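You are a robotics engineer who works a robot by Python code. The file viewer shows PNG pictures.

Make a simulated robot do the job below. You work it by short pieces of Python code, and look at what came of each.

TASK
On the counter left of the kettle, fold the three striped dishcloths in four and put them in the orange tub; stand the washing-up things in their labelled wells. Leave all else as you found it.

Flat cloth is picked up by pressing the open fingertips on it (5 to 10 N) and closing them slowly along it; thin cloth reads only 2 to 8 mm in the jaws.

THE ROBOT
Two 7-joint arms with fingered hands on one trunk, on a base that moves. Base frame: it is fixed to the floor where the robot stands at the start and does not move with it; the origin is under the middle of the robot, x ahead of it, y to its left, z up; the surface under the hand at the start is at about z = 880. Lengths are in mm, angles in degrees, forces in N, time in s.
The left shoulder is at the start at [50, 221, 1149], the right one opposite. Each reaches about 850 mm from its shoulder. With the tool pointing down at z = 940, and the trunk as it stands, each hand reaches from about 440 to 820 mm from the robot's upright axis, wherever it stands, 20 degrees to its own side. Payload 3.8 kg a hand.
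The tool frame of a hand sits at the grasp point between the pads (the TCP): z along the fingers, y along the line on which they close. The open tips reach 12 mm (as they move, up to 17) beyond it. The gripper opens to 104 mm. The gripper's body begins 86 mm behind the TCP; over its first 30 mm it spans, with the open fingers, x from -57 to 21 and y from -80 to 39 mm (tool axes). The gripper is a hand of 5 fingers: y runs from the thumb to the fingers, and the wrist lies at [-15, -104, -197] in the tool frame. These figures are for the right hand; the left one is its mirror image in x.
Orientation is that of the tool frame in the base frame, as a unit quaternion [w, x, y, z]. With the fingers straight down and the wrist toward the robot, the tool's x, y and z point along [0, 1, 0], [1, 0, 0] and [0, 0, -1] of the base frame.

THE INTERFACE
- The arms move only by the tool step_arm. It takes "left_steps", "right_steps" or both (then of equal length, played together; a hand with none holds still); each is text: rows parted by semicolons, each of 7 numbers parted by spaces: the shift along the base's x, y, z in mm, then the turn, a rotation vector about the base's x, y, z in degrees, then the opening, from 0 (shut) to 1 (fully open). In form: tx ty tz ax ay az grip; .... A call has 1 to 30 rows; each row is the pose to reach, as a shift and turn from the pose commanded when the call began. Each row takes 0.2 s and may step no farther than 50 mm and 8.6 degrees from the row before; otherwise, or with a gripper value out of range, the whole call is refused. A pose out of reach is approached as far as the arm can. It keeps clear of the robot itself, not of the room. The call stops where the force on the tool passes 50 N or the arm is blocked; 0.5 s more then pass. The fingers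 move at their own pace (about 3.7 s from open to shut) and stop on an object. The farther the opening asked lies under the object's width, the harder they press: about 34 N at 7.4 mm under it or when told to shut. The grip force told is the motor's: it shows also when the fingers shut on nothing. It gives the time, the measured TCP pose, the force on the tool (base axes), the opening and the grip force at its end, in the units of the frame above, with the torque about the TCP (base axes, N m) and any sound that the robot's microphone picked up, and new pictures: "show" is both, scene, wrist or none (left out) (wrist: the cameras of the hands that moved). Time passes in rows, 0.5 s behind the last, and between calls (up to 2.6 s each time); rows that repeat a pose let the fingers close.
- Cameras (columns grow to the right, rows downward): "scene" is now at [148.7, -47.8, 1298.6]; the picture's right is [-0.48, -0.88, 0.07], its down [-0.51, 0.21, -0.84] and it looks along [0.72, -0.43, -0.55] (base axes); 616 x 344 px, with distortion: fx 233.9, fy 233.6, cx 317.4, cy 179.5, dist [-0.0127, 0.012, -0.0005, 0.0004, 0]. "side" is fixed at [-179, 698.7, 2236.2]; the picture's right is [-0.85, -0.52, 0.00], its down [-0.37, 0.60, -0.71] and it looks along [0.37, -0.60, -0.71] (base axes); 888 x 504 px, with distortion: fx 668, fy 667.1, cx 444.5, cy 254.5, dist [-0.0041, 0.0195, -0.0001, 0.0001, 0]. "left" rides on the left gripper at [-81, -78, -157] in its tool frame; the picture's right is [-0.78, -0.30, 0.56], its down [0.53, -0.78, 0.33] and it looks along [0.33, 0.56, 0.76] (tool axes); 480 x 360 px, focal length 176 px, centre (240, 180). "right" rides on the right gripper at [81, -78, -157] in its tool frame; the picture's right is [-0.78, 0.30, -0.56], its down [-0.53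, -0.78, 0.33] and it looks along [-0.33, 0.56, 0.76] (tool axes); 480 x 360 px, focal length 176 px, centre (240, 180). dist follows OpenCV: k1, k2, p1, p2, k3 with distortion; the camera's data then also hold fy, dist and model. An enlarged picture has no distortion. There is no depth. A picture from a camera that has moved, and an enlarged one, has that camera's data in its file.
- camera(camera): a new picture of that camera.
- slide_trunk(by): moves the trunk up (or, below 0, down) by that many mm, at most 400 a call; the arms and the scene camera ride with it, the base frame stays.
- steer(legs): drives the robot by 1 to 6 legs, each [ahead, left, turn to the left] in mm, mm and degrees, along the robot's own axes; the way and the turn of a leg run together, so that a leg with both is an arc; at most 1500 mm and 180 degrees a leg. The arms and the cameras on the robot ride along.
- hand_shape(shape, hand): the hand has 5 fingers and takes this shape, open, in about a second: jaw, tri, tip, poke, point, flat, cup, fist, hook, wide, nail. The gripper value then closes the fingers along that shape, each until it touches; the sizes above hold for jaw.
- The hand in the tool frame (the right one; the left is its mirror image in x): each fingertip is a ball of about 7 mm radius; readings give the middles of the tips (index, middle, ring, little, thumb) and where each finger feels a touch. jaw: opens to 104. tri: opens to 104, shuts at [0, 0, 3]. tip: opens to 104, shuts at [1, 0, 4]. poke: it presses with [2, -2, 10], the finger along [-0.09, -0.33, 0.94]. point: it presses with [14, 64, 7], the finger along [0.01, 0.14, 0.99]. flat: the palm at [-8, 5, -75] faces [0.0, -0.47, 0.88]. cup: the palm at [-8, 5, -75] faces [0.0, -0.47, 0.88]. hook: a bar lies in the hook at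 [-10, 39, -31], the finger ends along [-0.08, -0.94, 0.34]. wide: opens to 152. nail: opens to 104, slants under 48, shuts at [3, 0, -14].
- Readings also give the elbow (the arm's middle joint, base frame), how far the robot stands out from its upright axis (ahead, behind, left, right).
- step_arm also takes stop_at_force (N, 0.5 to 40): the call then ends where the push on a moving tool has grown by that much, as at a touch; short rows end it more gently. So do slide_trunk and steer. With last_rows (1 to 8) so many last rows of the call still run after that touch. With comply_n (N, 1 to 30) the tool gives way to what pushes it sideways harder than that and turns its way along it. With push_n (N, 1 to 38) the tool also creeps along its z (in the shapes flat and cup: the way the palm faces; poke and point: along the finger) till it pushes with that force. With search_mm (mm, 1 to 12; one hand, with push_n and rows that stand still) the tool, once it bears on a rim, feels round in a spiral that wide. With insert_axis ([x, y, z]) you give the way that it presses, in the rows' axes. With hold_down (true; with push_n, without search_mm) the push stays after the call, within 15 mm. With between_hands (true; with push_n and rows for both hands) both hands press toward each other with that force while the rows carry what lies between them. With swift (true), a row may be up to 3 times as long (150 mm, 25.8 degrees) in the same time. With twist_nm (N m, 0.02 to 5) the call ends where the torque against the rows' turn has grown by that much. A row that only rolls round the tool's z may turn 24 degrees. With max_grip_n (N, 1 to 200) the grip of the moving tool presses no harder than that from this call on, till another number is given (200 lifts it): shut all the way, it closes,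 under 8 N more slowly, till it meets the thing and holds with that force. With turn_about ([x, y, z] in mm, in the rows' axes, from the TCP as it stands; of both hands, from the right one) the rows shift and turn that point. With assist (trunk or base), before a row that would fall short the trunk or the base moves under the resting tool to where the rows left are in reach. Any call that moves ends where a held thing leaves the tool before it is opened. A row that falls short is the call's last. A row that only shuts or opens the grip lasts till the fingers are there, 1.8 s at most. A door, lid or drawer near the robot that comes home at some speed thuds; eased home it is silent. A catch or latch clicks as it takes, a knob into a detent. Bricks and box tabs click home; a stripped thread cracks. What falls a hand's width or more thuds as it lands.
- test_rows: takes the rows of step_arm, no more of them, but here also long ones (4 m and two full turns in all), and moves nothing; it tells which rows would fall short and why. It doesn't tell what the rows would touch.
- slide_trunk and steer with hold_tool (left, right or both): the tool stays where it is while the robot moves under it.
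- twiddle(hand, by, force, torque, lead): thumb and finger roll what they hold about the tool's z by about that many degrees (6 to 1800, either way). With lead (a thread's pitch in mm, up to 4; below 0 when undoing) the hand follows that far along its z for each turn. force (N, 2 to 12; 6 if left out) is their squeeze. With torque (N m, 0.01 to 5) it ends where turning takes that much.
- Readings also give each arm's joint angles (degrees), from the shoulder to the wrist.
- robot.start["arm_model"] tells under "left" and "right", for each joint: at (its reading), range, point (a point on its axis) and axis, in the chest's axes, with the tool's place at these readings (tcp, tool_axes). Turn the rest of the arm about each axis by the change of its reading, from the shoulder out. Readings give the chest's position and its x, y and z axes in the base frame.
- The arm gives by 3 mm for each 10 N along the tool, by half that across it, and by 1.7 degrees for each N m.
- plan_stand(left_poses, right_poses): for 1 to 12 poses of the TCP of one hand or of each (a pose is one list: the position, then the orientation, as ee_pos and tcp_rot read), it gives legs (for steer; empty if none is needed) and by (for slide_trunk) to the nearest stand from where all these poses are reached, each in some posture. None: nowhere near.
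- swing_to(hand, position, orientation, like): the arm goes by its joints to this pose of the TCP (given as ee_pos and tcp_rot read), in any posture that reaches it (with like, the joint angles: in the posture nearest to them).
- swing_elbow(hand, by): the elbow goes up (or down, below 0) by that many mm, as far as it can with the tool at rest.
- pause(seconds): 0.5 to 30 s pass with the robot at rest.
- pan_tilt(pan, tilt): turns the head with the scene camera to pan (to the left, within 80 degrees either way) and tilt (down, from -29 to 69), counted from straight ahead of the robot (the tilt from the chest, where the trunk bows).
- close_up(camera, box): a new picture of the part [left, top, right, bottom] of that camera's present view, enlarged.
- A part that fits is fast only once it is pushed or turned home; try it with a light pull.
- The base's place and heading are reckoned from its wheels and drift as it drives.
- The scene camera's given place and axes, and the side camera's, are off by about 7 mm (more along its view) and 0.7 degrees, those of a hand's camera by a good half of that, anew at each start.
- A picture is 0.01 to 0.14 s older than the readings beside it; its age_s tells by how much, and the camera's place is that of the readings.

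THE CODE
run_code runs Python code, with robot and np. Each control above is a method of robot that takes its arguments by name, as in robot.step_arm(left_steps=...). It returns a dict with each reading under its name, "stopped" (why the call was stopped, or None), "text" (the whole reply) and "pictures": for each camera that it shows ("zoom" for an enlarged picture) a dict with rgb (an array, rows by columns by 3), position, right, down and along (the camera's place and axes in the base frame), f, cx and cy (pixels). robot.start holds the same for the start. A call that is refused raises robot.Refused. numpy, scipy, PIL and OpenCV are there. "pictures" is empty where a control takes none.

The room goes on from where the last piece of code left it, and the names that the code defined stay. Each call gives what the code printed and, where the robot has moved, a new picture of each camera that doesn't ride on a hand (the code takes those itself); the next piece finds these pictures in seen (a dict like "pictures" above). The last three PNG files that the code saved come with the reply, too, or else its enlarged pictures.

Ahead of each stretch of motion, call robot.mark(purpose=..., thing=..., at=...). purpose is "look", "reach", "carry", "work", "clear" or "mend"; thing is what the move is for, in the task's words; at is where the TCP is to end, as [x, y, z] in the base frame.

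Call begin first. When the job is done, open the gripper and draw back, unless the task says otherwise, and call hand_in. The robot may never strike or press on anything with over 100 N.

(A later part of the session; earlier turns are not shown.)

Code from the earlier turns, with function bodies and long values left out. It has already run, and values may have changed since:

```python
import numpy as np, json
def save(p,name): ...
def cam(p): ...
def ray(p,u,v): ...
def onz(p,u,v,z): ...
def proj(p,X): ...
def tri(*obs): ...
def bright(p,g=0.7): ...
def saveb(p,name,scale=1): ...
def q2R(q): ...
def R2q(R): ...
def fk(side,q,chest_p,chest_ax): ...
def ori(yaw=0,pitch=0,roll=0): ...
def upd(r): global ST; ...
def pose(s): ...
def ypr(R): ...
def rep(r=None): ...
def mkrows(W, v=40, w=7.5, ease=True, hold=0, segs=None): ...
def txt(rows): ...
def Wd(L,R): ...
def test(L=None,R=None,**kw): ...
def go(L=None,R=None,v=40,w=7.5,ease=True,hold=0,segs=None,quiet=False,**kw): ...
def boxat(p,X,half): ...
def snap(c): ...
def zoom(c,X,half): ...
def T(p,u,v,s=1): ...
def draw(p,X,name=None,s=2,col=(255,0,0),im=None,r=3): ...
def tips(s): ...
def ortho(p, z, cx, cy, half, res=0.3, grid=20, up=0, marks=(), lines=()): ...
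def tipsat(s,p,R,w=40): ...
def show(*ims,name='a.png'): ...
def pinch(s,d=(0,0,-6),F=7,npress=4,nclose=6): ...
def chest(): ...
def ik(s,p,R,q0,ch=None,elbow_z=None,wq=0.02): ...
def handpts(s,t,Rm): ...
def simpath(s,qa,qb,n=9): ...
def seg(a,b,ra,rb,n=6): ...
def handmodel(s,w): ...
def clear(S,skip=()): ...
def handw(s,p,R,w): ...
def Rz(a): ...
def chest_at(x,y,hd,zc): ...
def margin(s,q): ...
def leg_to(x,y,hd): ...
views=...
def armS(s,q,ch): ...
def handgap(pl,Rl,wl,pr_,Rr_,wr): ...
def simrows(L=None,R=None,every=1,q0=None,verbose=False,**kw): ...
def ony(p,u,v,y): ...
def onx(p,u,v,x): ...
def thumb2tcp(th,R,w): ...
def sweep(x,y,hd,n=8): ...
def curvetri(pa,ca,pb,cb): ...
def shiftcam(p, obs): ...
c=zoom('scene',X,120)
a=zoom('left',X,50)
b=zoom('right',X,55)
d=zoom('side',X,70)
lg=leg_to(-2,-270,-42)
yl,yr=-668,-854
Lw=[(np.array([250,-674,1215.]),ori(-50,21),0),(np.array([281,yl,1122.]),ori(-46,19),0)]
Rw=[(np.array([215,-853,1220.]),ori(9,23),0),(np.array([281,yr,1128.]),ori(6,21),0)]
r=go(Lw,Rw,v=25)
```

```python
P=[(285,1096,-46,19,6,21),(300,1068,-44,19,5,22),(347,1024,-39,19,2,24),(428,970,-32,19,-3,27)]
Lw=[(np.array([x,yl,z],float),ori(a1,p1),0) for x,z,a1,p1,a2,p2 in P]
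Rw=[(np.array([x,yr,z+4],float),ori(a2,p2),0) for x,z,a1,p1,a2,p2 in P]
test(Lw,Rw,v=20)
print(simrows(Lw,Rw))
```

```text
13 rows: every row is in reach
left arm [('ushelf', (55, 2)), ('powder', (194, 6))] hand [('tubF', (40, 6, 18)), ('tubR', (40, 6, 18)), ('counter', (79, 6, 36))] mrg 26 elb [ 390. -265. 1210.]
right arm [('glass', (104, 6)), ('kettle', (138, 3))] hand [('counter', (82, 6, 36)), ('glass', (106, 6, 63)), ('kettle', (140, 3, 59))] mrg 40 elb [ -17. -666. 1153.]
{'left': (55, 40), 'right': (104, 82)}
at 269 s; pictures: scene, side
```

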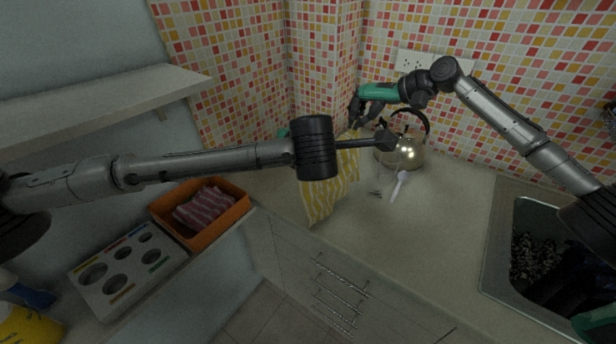

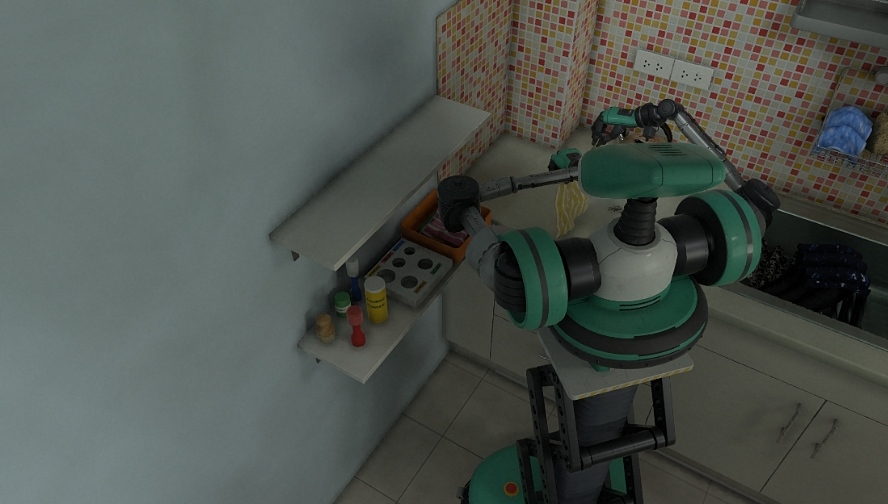

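```python
robot.mark(purpose='work',thing='yellow striped dishcloth (first fold)',at=[428,yl,970])
r=go(Lw,Rw,v=20)
l=snap('left'); r_=snap('right'); s_=snap('scene')
o1=ortho(l,882,340,-770,190,0.5); o2=ortho(r_,882,340,-770,190,0.5)
show(o1,o2,name='c.png')
views([340,-765,900],170,170,170)
```

```text
| left joints allow a turn about the tool's z of: [70.0, -80.0]
  | right joints allow a turn about the tool's z of: [10.0, -10.0]
L [ 428.1 -667.2  969.9] ypr [-32.4  19.    0.3] F [-0.3, -0.6, 0.0] w 0.0 gf 14.1 elb [391.0, -263.9, 1208.9] q [73, 15, -97, 82, 16, -74, 96]
R [ 428.7 -854.1  974.5] ypr [-3.1 26.8  0.1] F [0.6, 0.3, 0.5] w 0.0 gf 14.1 elb [-16.0, -665.0, 1152.0] q [54, 20, -39, 43, 91, -36, -58]
t 272.2 base [-3.7, -270.9, -41.8] trunk [-373.0, 83.0] chest [-22.2, -254.7, 1303.0]
at 272 s; pictures: scene, side, c.png, a.png, b.png
```

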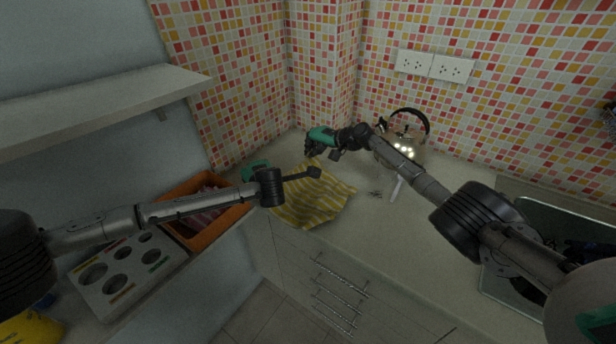

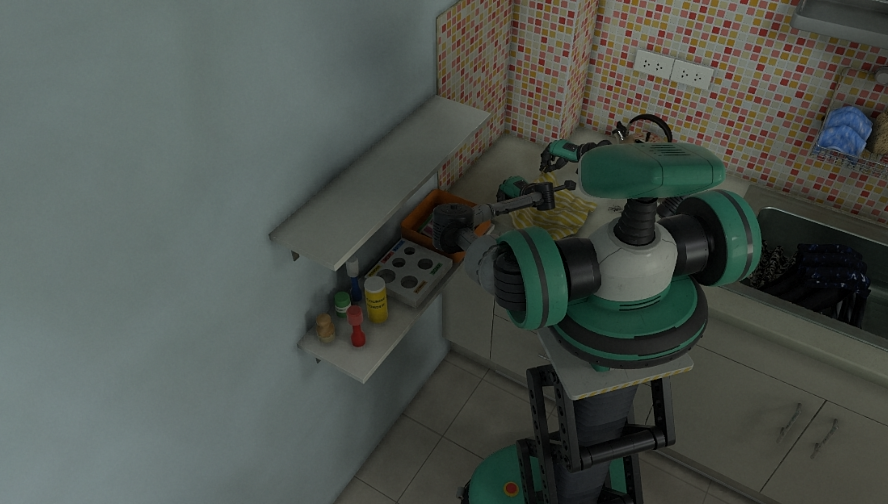

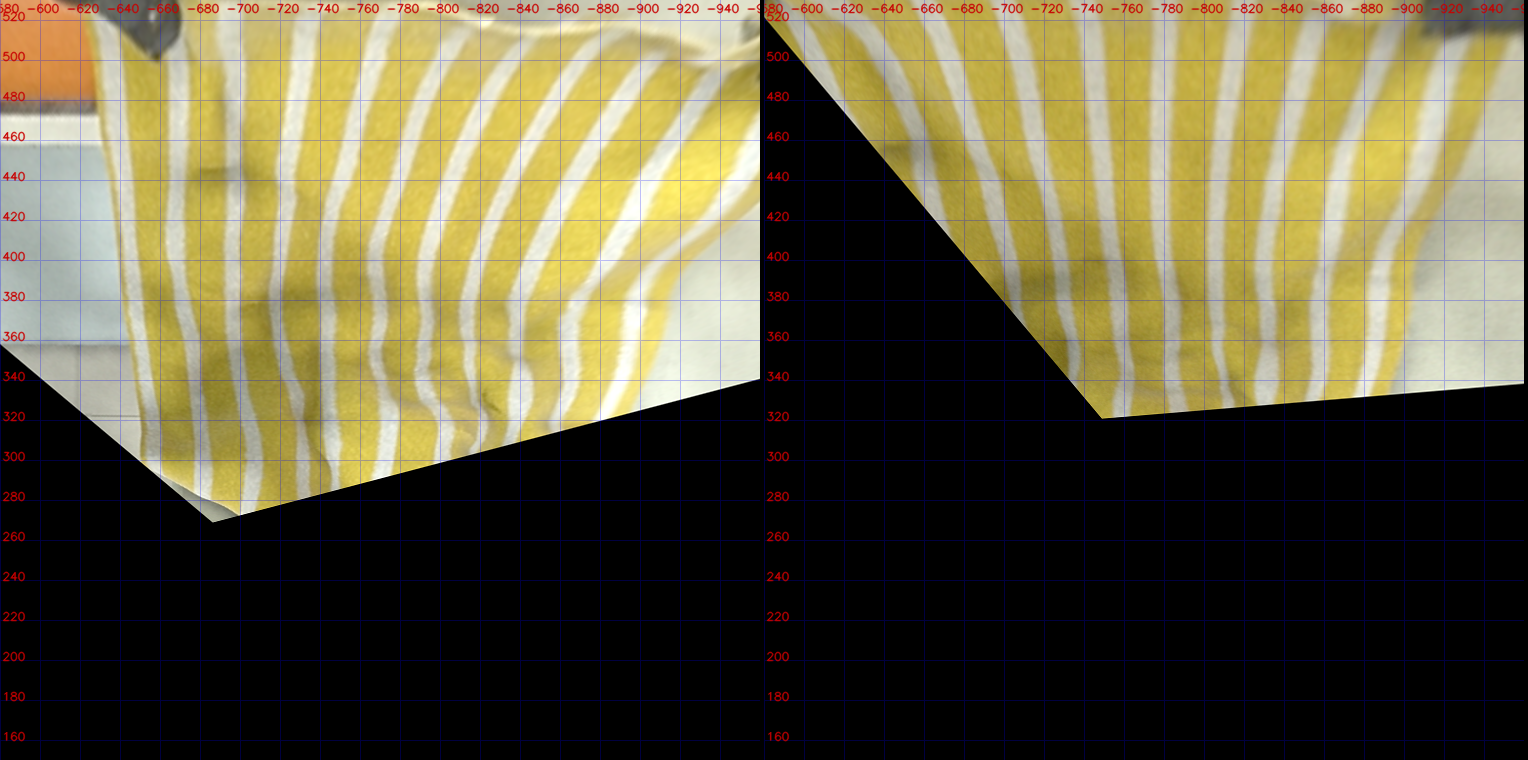

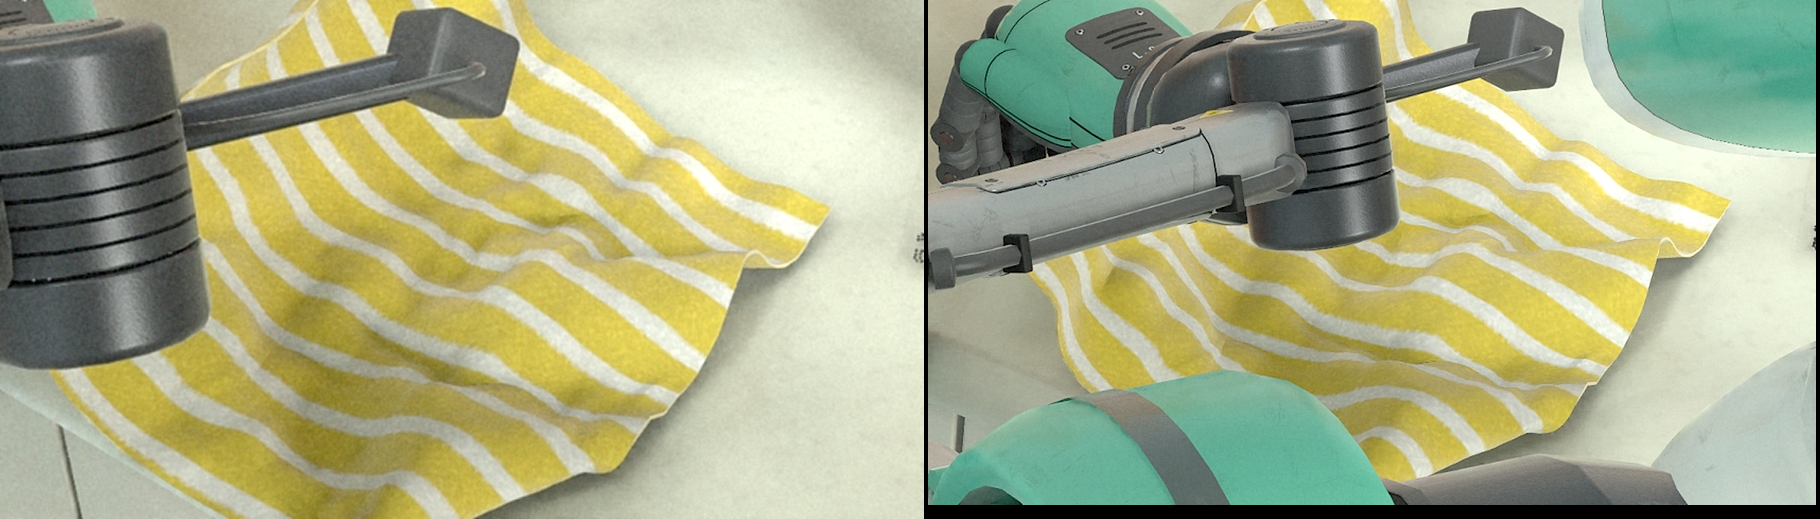

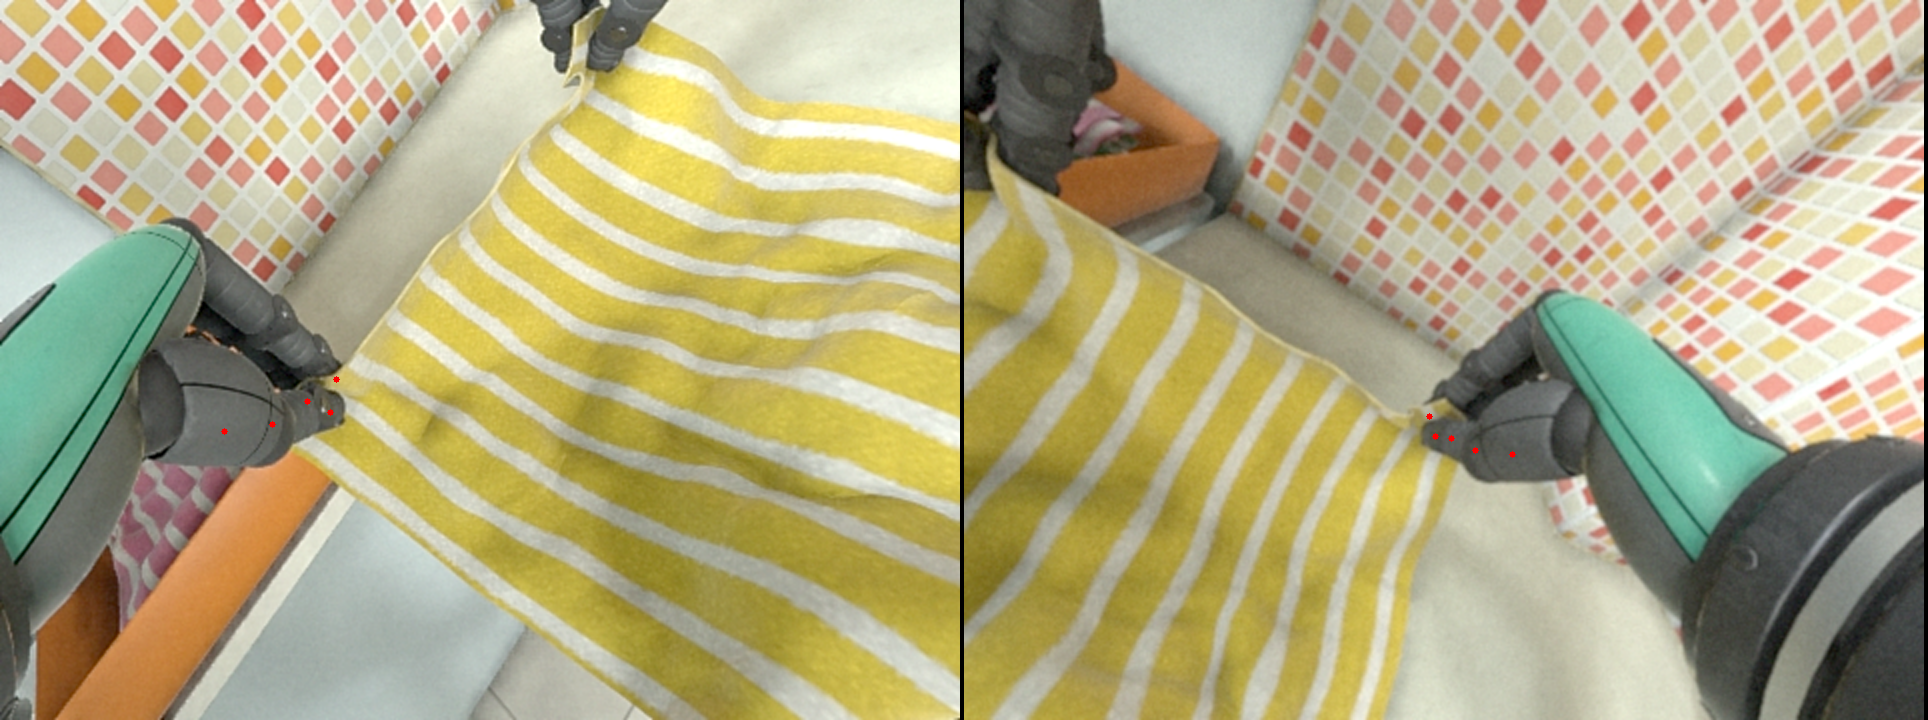

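```python
sz=zoom('scene',[320,-765,885],230)
o1=ortho(sz,882,340,-770,190,0.5)
sd=zoom('side',[320,-765,885],230)
o2=ortho(sd,882,340,-770,190,0.5)
show(o1,o2,name='c.png')
```

```text
at 272 s; pictures: c.png
```

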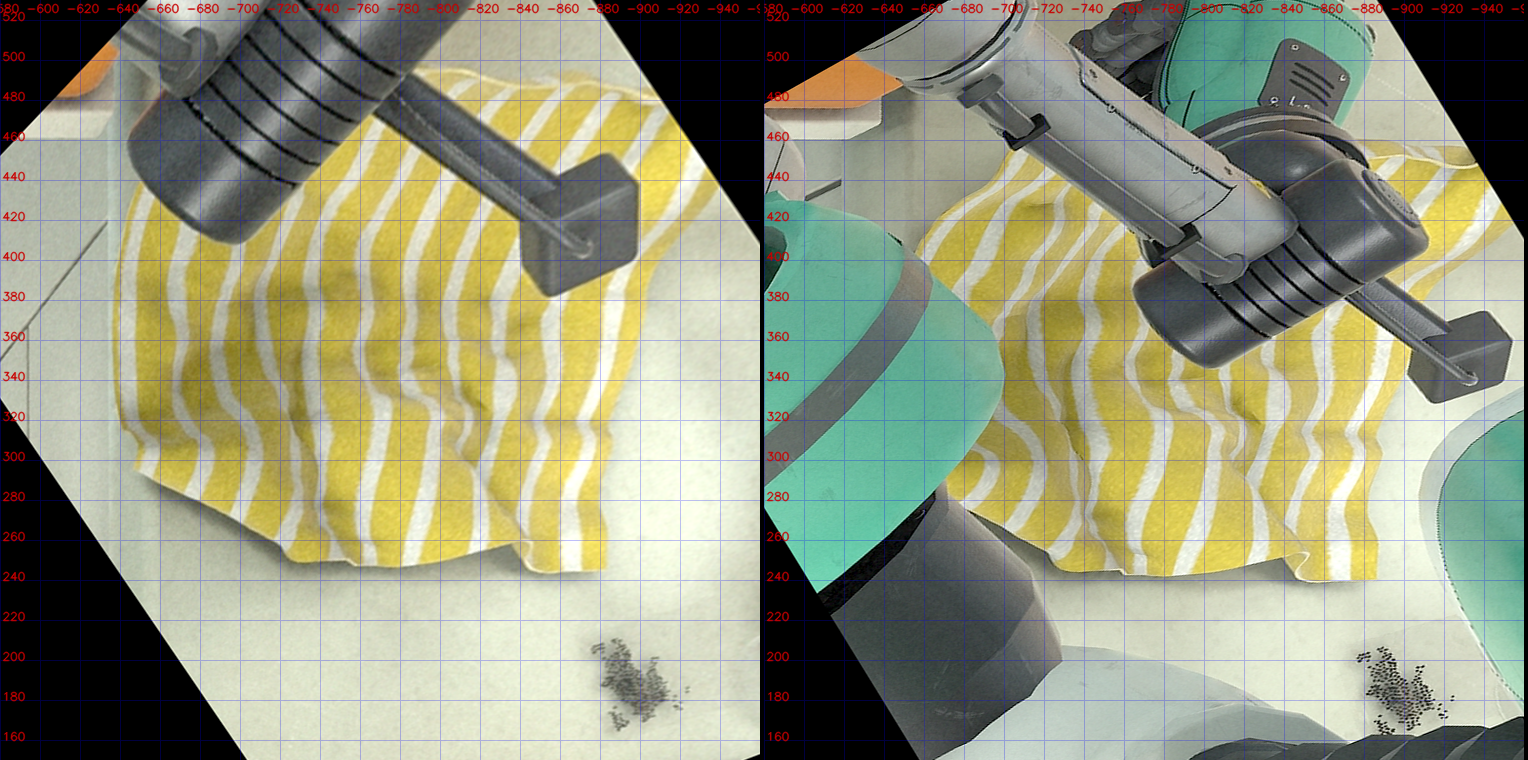

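```python
views([305,-670,890],70,70,70)
z1=zoom('left',[400,-650,950],90)
show(z1['rgb'],name='c.png')
```

```text
at 272 s; pictures: a.png, b.png, c.png
```

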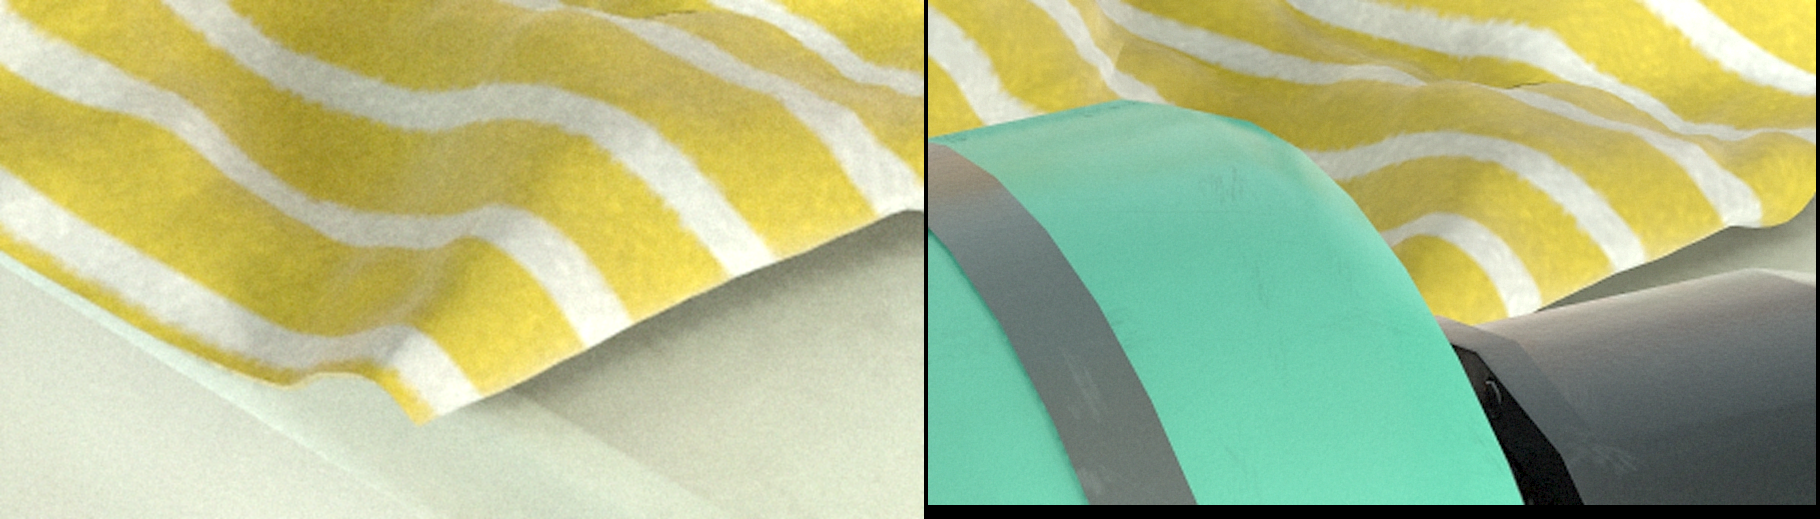

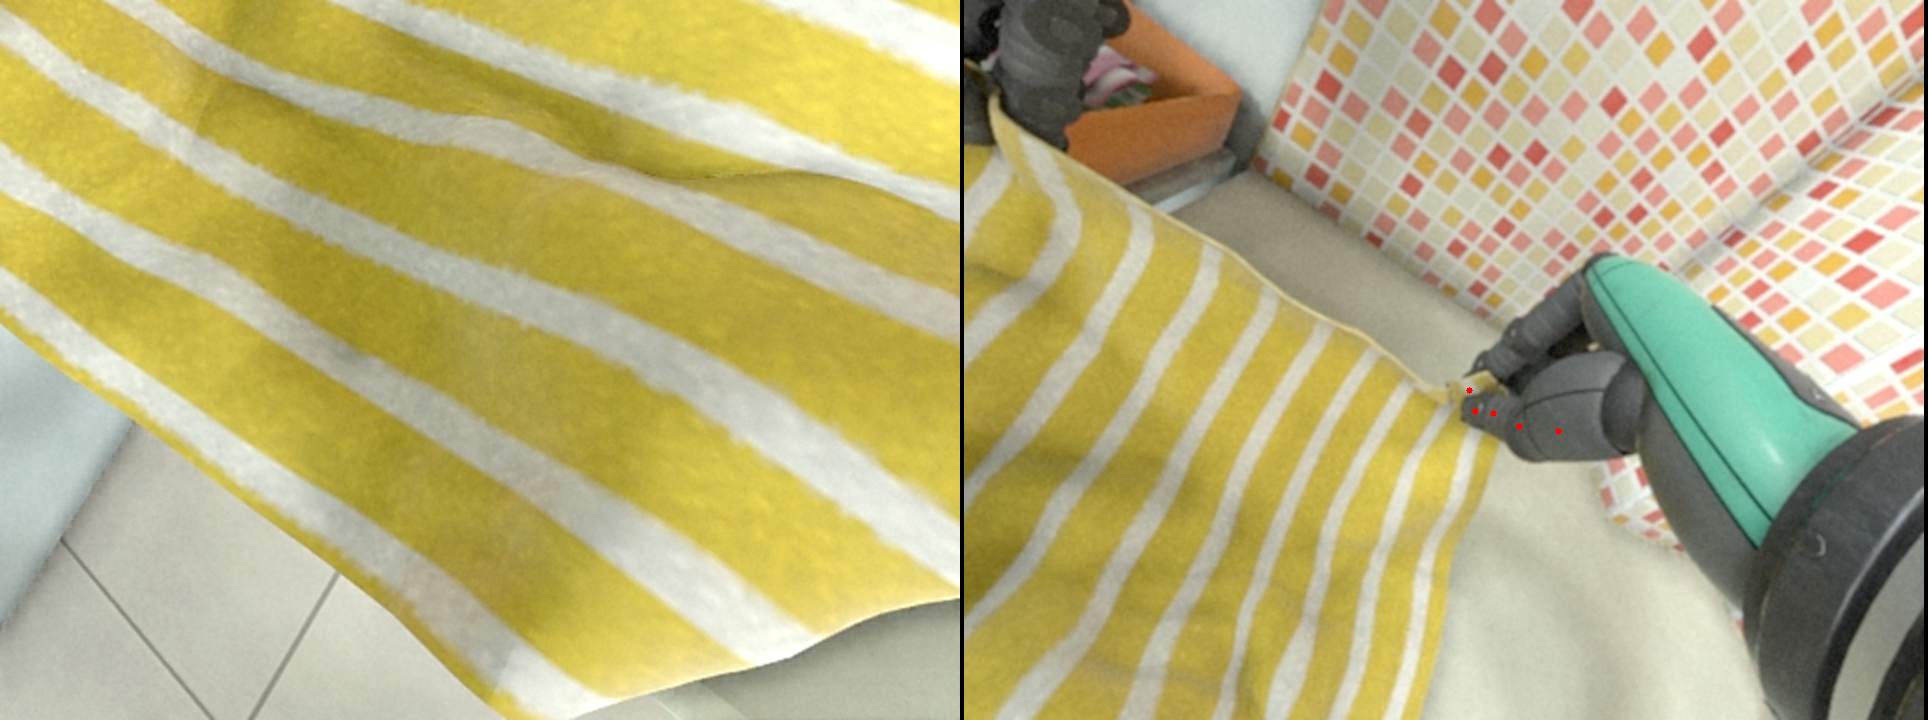

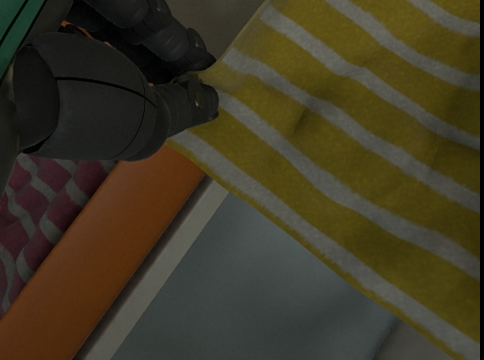

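```python
print('s1',tri(T(c,462,404,1.5),T(a,590,708,2)))
print('s2',tri(T(c,610,335,1.5),T(a,793,655,2)), tri(T(c,610,335,1.5),T(d,1525-928,315,1)))
print('s3',tri(T(c,752,268,1.5),T(d,1627-928,265,1)))
print('s4',tri(T(c,898,213,1.5),T(d,1745-928,226,1)))
print(a['position'],c['position'])
```

```text
s1 (array([ 295.3, -658. ,  873.6]), [1.2, 1.2])
s2 (array([ 283. , -680.4,  875.2]), [2.0, 2.0]) (array([ 273.9, -666. ,  896.3]), [1.8, 1.8])
s3 (array([ 263.2, -687.3,  897. ]), [1.8, 1.8])
s4 (array([ 248.9, -705.8,  899.7]), [2.6, 2.6])
[ 279.3 -671.5 1093.6] [  52.2 -350.8 1436.4]
at 272 s; pictures: none, as the robot has not moved
```

```python
views([432,-655,972],60,60,60)
```

```text
at 272 s; pictures: a.png, b.png
```

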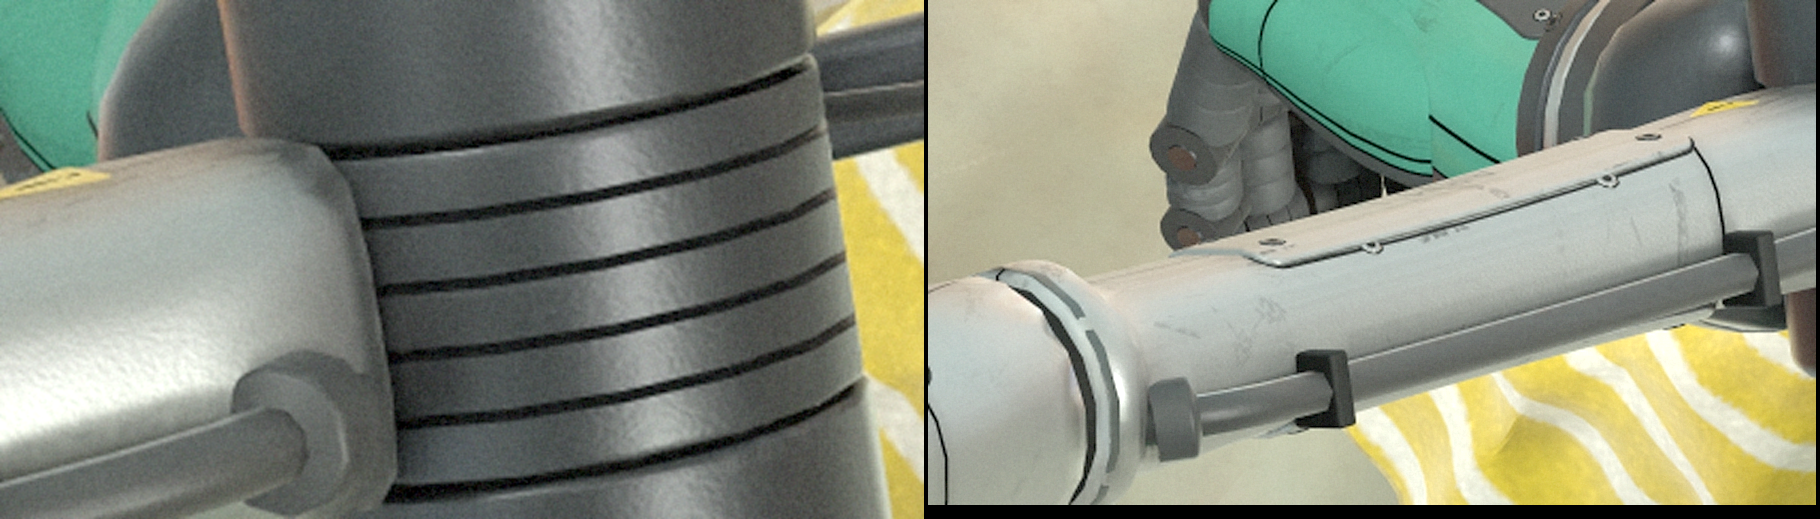

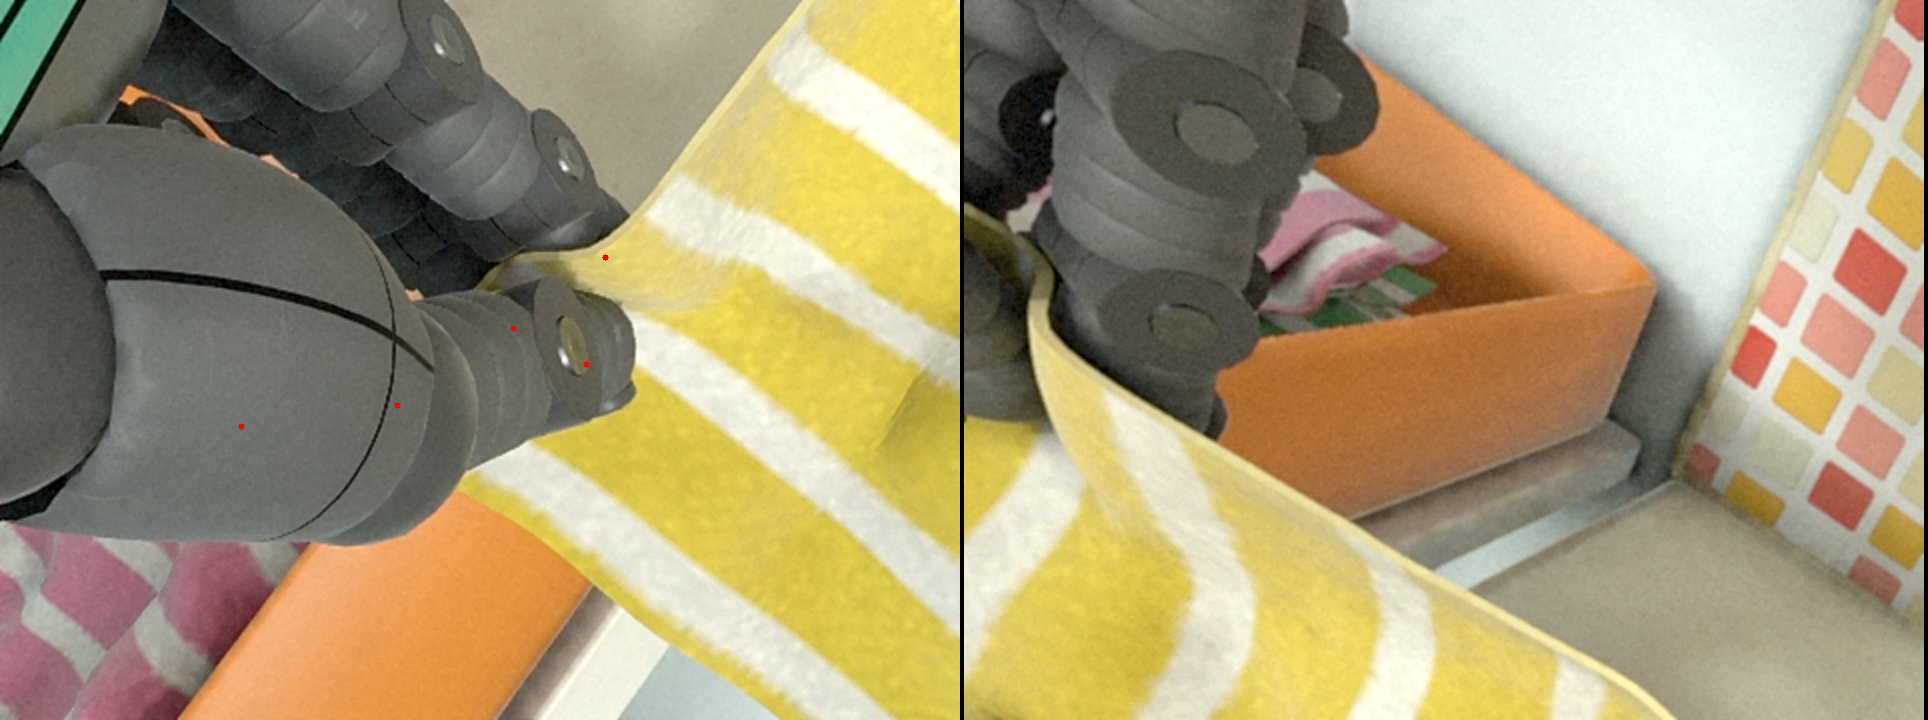

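```python
PL=[(402,972,-34,20),(378,970,-37,21),(350,958,-40,22),(326,936,-43,24)]
PR=[(395,980,-1,26),(360,982,1,26),(325,968,3,26),(294,940,5,27)]
Lw=[(np.array([x,-669,z],float),ori(a1,p1),0) for x,z,a1,p1 in PL]
Rw=[(np.array([x,-853,z],float),ori(a1,p1),0) for x,z,a1,p1 in PR]
print([round(np.linalg.norm(l[0]-r_[0])) for l,r_ in zip(Lw,Rw)])
test(Lw,Rw,v=16)
print(simrows(Lw,Rw))
```

```text
[184, 185, 186, 187]
11 rows: every row is in reach
left arm [('ushelf', (63, 0)), ('powder', (188, 4))] hand [('counter', (44, 4, 36)), ('tubF', (51, 0, 18)), ('tubR', (51, 0, 18))] mrg 34 elb [ 372. -275. 1183.]
right arm [('glass', (69, 4)), ('kettle', (121, 4))] hand [('counter', (48, 4, 36)), ('glass', (53, 4, 62)), ('kettle', (124, 4, 64))] mrg 46 elb [-135. -673. 1116.]
{'left': (63, 44), 'right': (69, 48)}
at 272 s; pictures: scene, side
```

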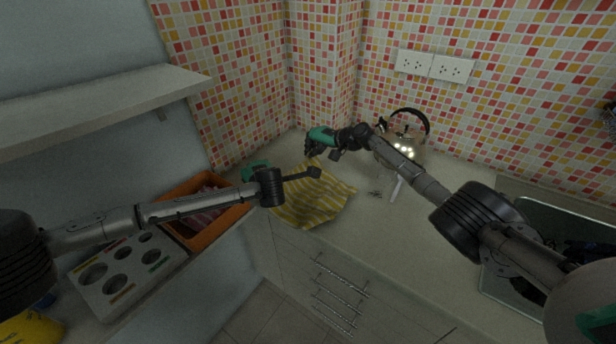

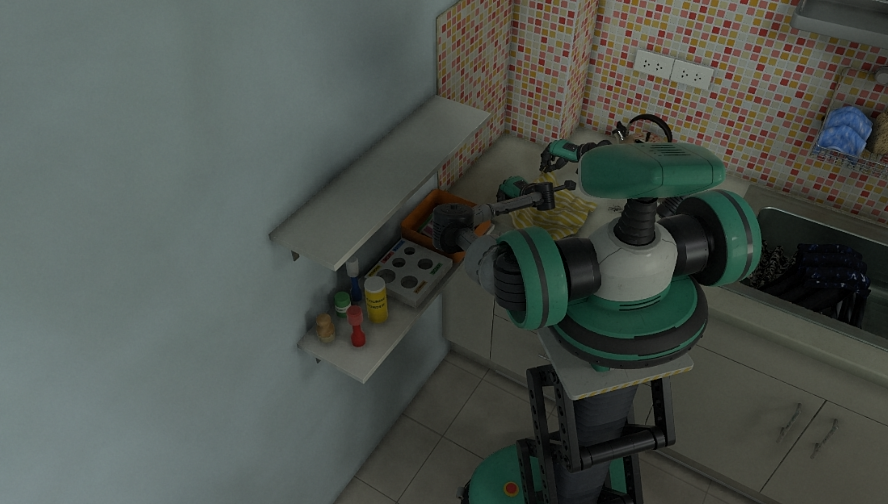

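```python
PR=[(395,980,-2,26),(360,982,-1,25),(325,968,0,24),(296,942,0,24)]
Rw=[(np.array([x,-853,z],float),ori(a1,p1),0) for x,z,a1,p1 in PR]
test(Lw,Rw,v=16)
robot.mark(purpose='work',thing='yellow striped dishcloth (first fold)',at=[310,-669,900])
r=go(Lw,Rw,v=16)
l=snap('left'); r_=snap('right'); sz=zoom('scene',[320,-765,885],230)
show(ortho(l,885,320,-770,170,0.55),ortho(r_,885,320,-770,170,0.55),ortho(sz,885,320,-770,170,0.55),name='c.png')
views([310,-765,900],170,170,170)
```

```text
11 rows: every row is in reach
  | left joints allow a turn about the tool's z of: [180.0, -90.0]
  | right joints allow a turn about the tool's z of: [10.0, -50.0]
L [ 326.1 -669.9  936.7] ypr [-42.4  23.9  -0.5] F [-0.3, -0.4, 0.0] w 0.0 gf 14.0 elb [372.0, -276.9, 1185.9] q [69, 11, -105, 90, 4, -77, 104]
R [ 294.8 -852.9  941.8] ypr [ 0.3 23.7 -0.1] F [0.2, 0.1, 0.1] w 0.0 gf 13.6 elb [-146.9, -680.0, 1125.0] q [36, 41, -36, 70, 97, -39, -56]
t 275.0 base [-3.6, -270.9, -41.8] trunk [-373.0, 83.0] chest [-22.4, -254.9, 1302.7]
at 276 s; pictures: scene, side, c.png, a.png, b.png
```

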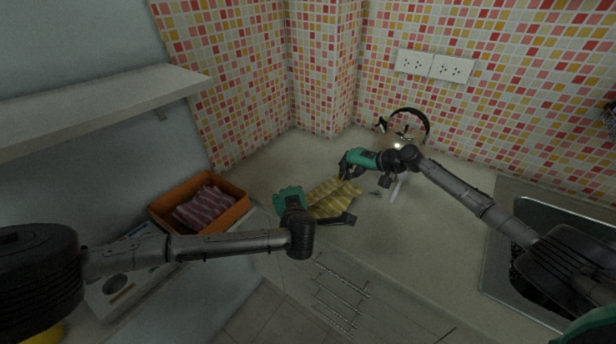

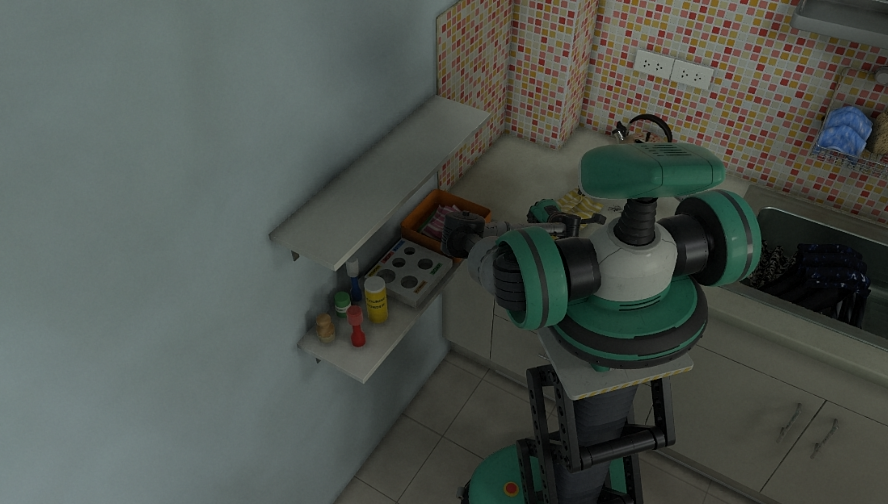

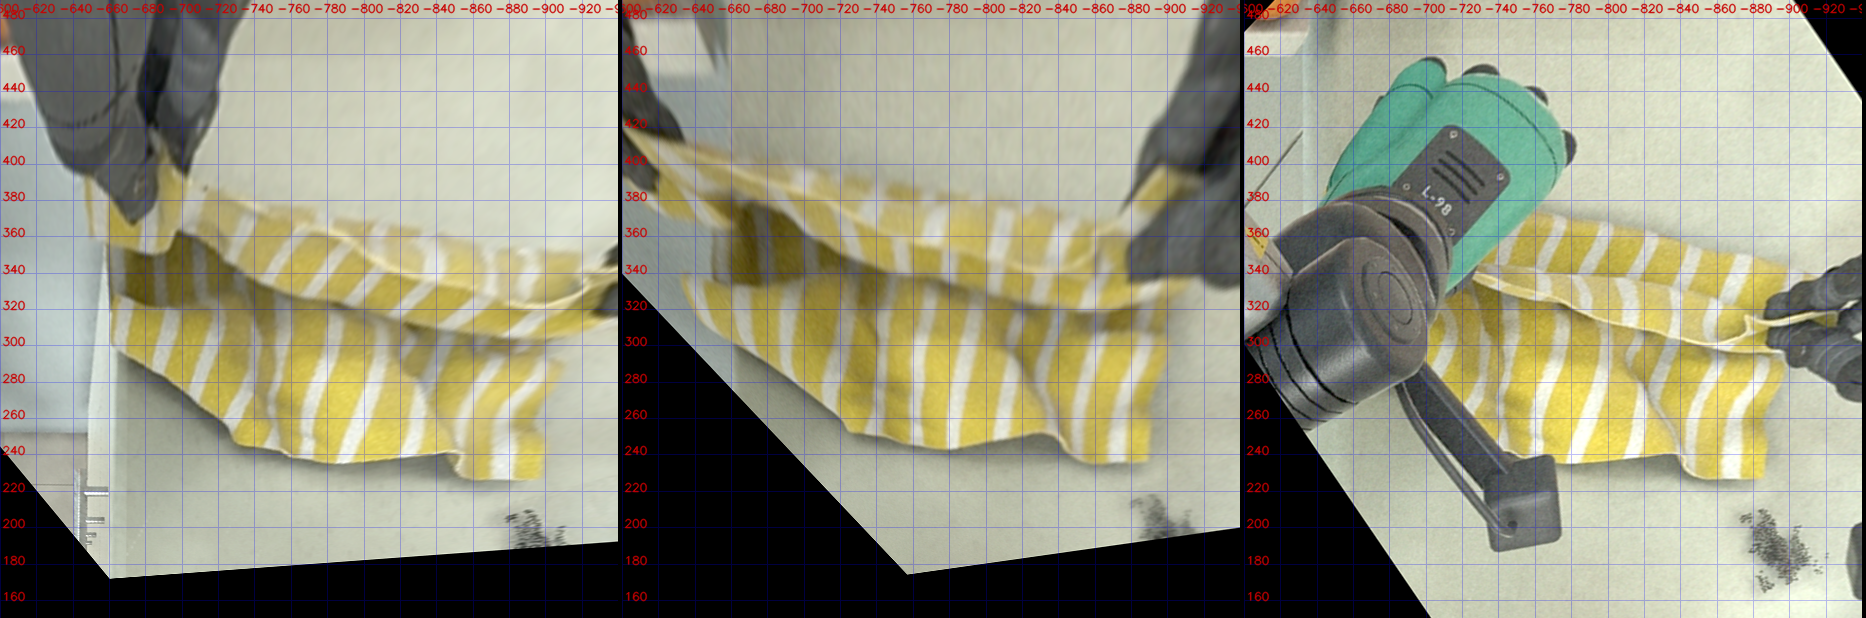

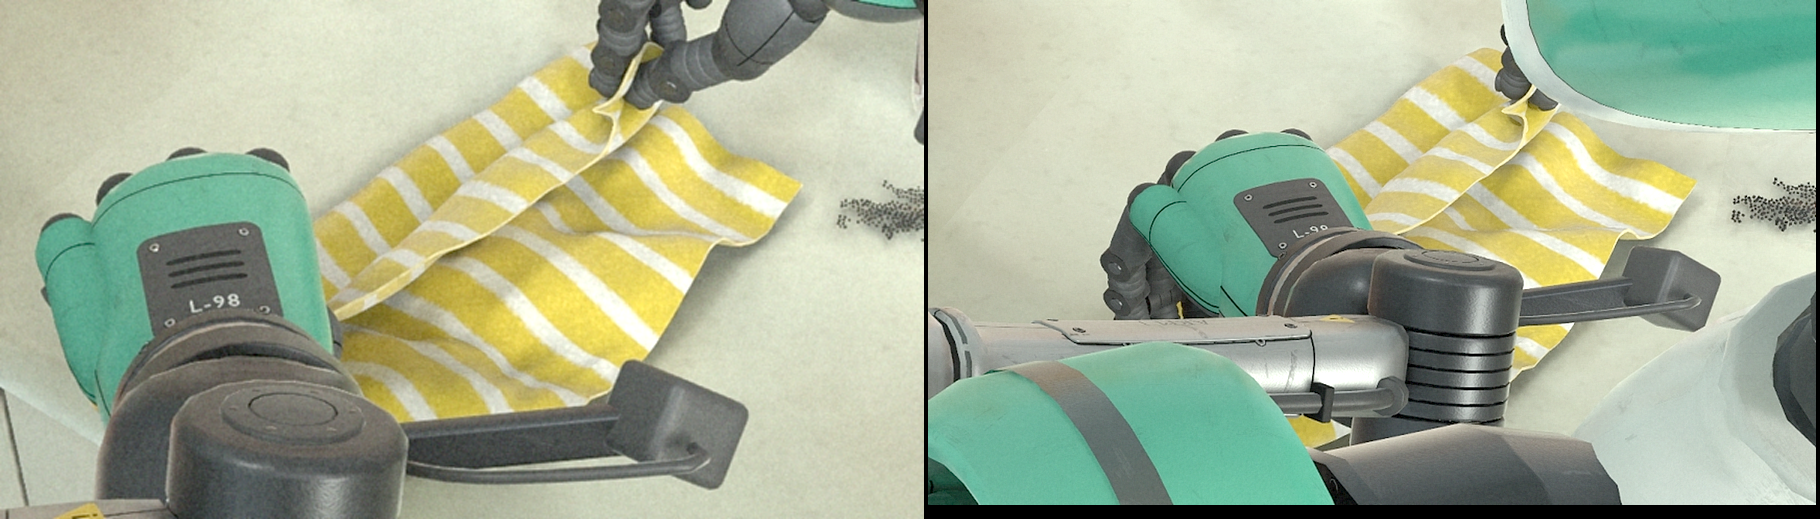

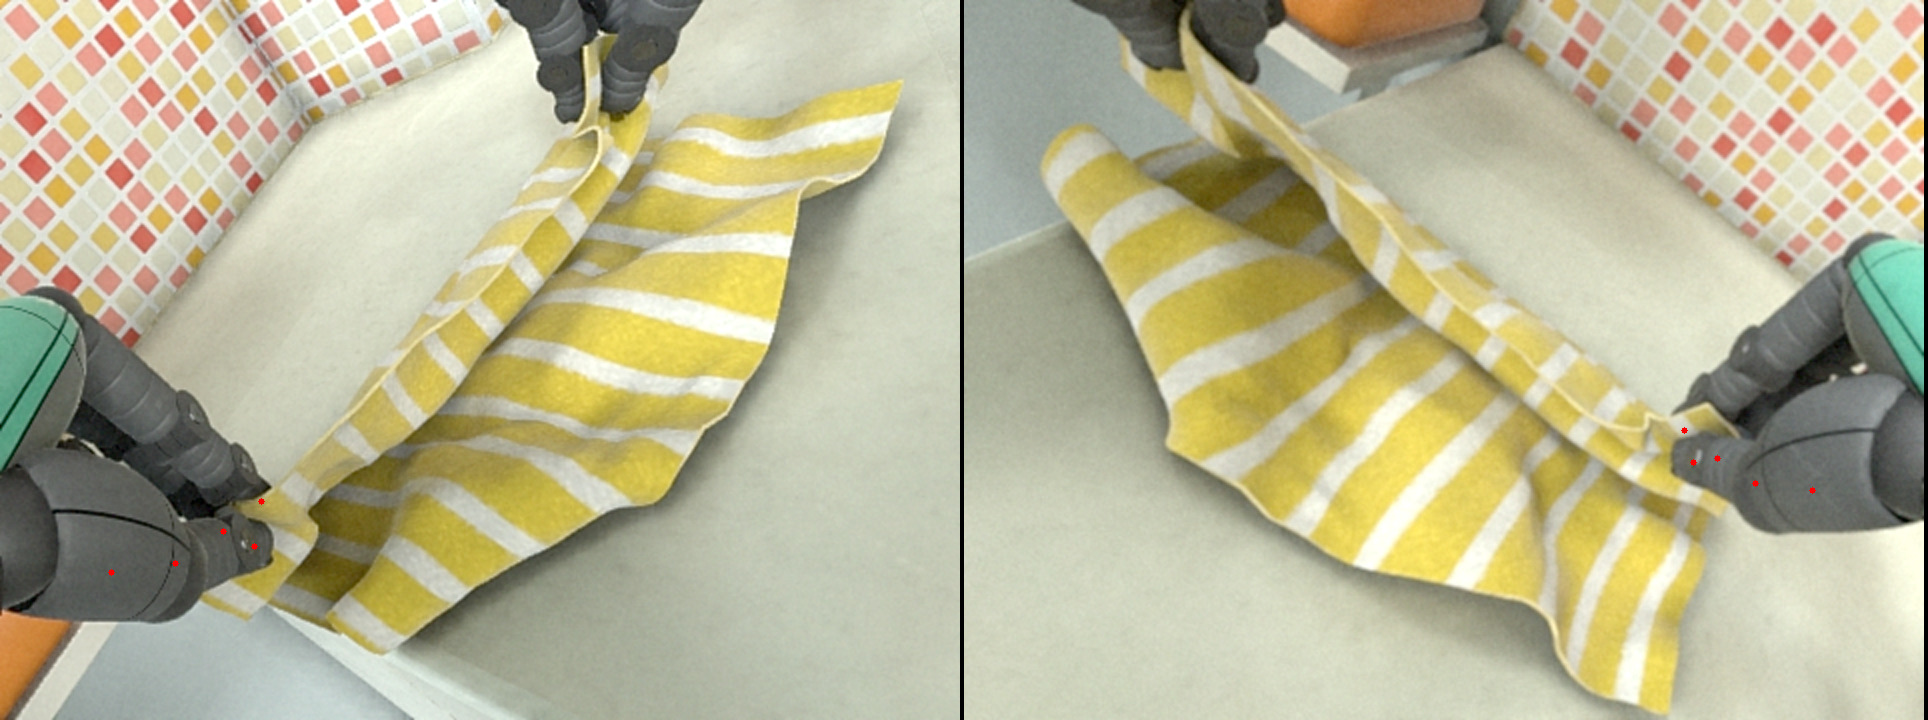

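```python
b2=shiftcam(b,[]) if False else b
pairs={'D':((385,655),(1042,168)),'ridge':((330,617),(1085,125)),'s2':((465,590),(1098,245)),'s3':((532,552),(1135,305)),'s4':((615,507),(1166,400)),'s6':((730,393),(1301,528)),'s7':((772,330),(1367,567)),'C':((905,80),(1670,715))}
for k,((u,v),(u2,v2)) in pairs.items(): print(k,tri(T(a,u,v,2),T(b,u2-964,v2,2)))
```

```text
D (array([ 290.3, -659.7,  904.5]), [4.6, 4.6])
ridge (array([ 301.8, -660. ,  915.8]), [3.3, 3.3])
s2 (array([ 276.6, -684. ,  905.4]), [4.3, 4.3])
s3 (array([ 266.2, -700.3,  903.8]), [4.9, 4.9])
s4 (array([ 252.9, -720.2,  897.5]), [3.1, 3.1])
s6 (array([ 240. , -762.7,  892.4]), [2.8, 2.8])
s7 (array([ 234.9, -781.3,  896.5]), [3.1, 3.1])
C (array([ 225.7, -877.4,  899.9]), [4.2, 4.2])
at 276 s; pictures: none, as the robot has not moved
```

```python
Lw=[(np.array([311,-681,924.]),ori(-46,25),0),(np.array([302,-690,902.]),ori(-48,26),0)]
Rw=[(np.array([274,-860,924.]),ori(-2,24),0),(np.array([258,-867,899.]),ori(-4,24),0)]
print([round(np.linalg.norm(l[0]-r_[0])) for l,r_ in zip(Lw,Rw)])
test(Lw,Rw,v=12)
print(simrows(Lw,Rw))
```

```text
[183, 182]
6 rows: every row is in reach
left arm [('ushelf', (97, 0)), ('counter', (150, 1))] hand [('counter', (10, 1, 36)), ('handles', (85, 1, 36)), ('tubF', (134, 0, 28))] mrg 29 elb [ 350. -291. 1169.]
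right arm [('glass', (72, 1)), ('counter', (114, 1))] hand [('counter', (7, 1, 36)), ('glass', (22, 1, 57)), ('kettle', (127, 1, 57))] mrg 63 elb [-167. -668. 1112.]
{'left': (97, 10), 'right': (72, 7)}
at 276 s; pictures: scene, side
```

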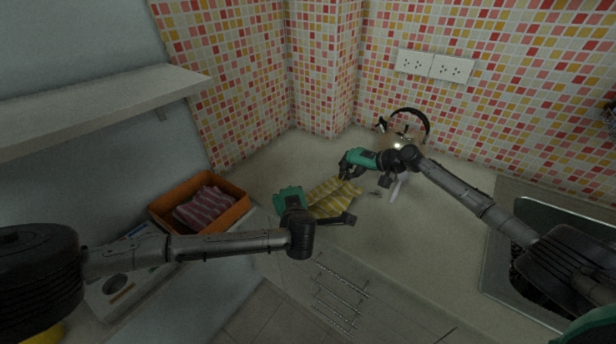

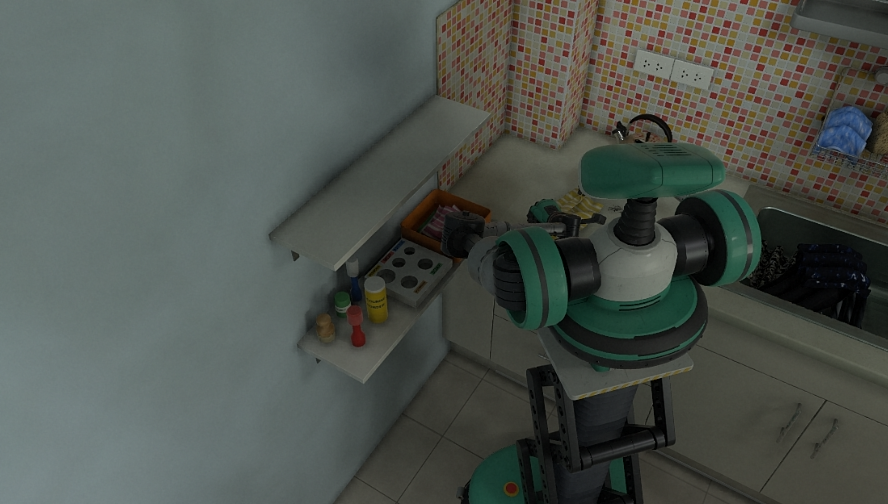

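```python
for yw,pt,rl in [(-4,24,0),(-12,24,0),(-12,16,0),(-20,20,0),(-8,20,8),(-8,20,-8)]:
    Rw=[(np.array([276,-859,924.]),ori(yw/2,(24+pt)/2,rl/2),0),(np.array([262,-865,899.]),ori(yw,pt,rl),0)]
    print(yw,pt,rl); test(Lw,Rw,v=12); simrows(None,Rw)
```

```text
-4 24 0
6 rows: every row is in reach
right arm [('glass', (71, 1)), ('counter', (114, 1))] hand [('counter', (7, 1, 36)), ('glass', (25, 1, 58)), ('kettle', (129, 1, 57))] mrg 63 elb [-165. -668. 1111.]
-12 24 0
6 rows: every row is in reach
right arm [('glass', (86, 0)), ('counter', (114, 1))] hand [('counter', (7, 1, 36)), ('glass', (27, 1, 57)), ('kettle', (132, 1, 57))] mrg 67 elb [-181. -669. 1116.]
-12 16 0
6 rows: every row is in reach
right arm [('glass', (87, 1)), ('counter', (137, 1))] hand [('counter', (8, 1, 36)), ('glass', (30, 1, 57)), ('kettle', (129, 1, 57))] mrg 67 elb [-168. -680. 1127.]
-20 20 0
6 rows: every row is in reach
right arm [('glass', (88, 0)), ('counter', (126, 3))] hand [('counter', (8, 3, 36)), ('glass', (29, 3, 57)), ('kettle', (133, 3, 35))] mrg 64 elb [-181. -664. 1110.]
-8 20 8
6 rows: every row is in reach
right arm [('glass', (61, 1)), ('kettle', (121, 1))] hand [('counter', (8, 1, 36)), ('glass', (13, 1, 58)), ('kettle', (118, 1, 57))] mrg 61 elb [-150. -676. 1120.]
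-8 20 -8
6 rows: every row is in reach
right arm [('glass', (93, 0)), ('counter', (126, 1))] hand [('counter', (8, 1, 36)), ('glass', (40, 1, 27)), ('kettle', (137, 1, 27))] mrg 66 elb [-180. -671. 1117.]
at 276 s; pictures: scene, side
```

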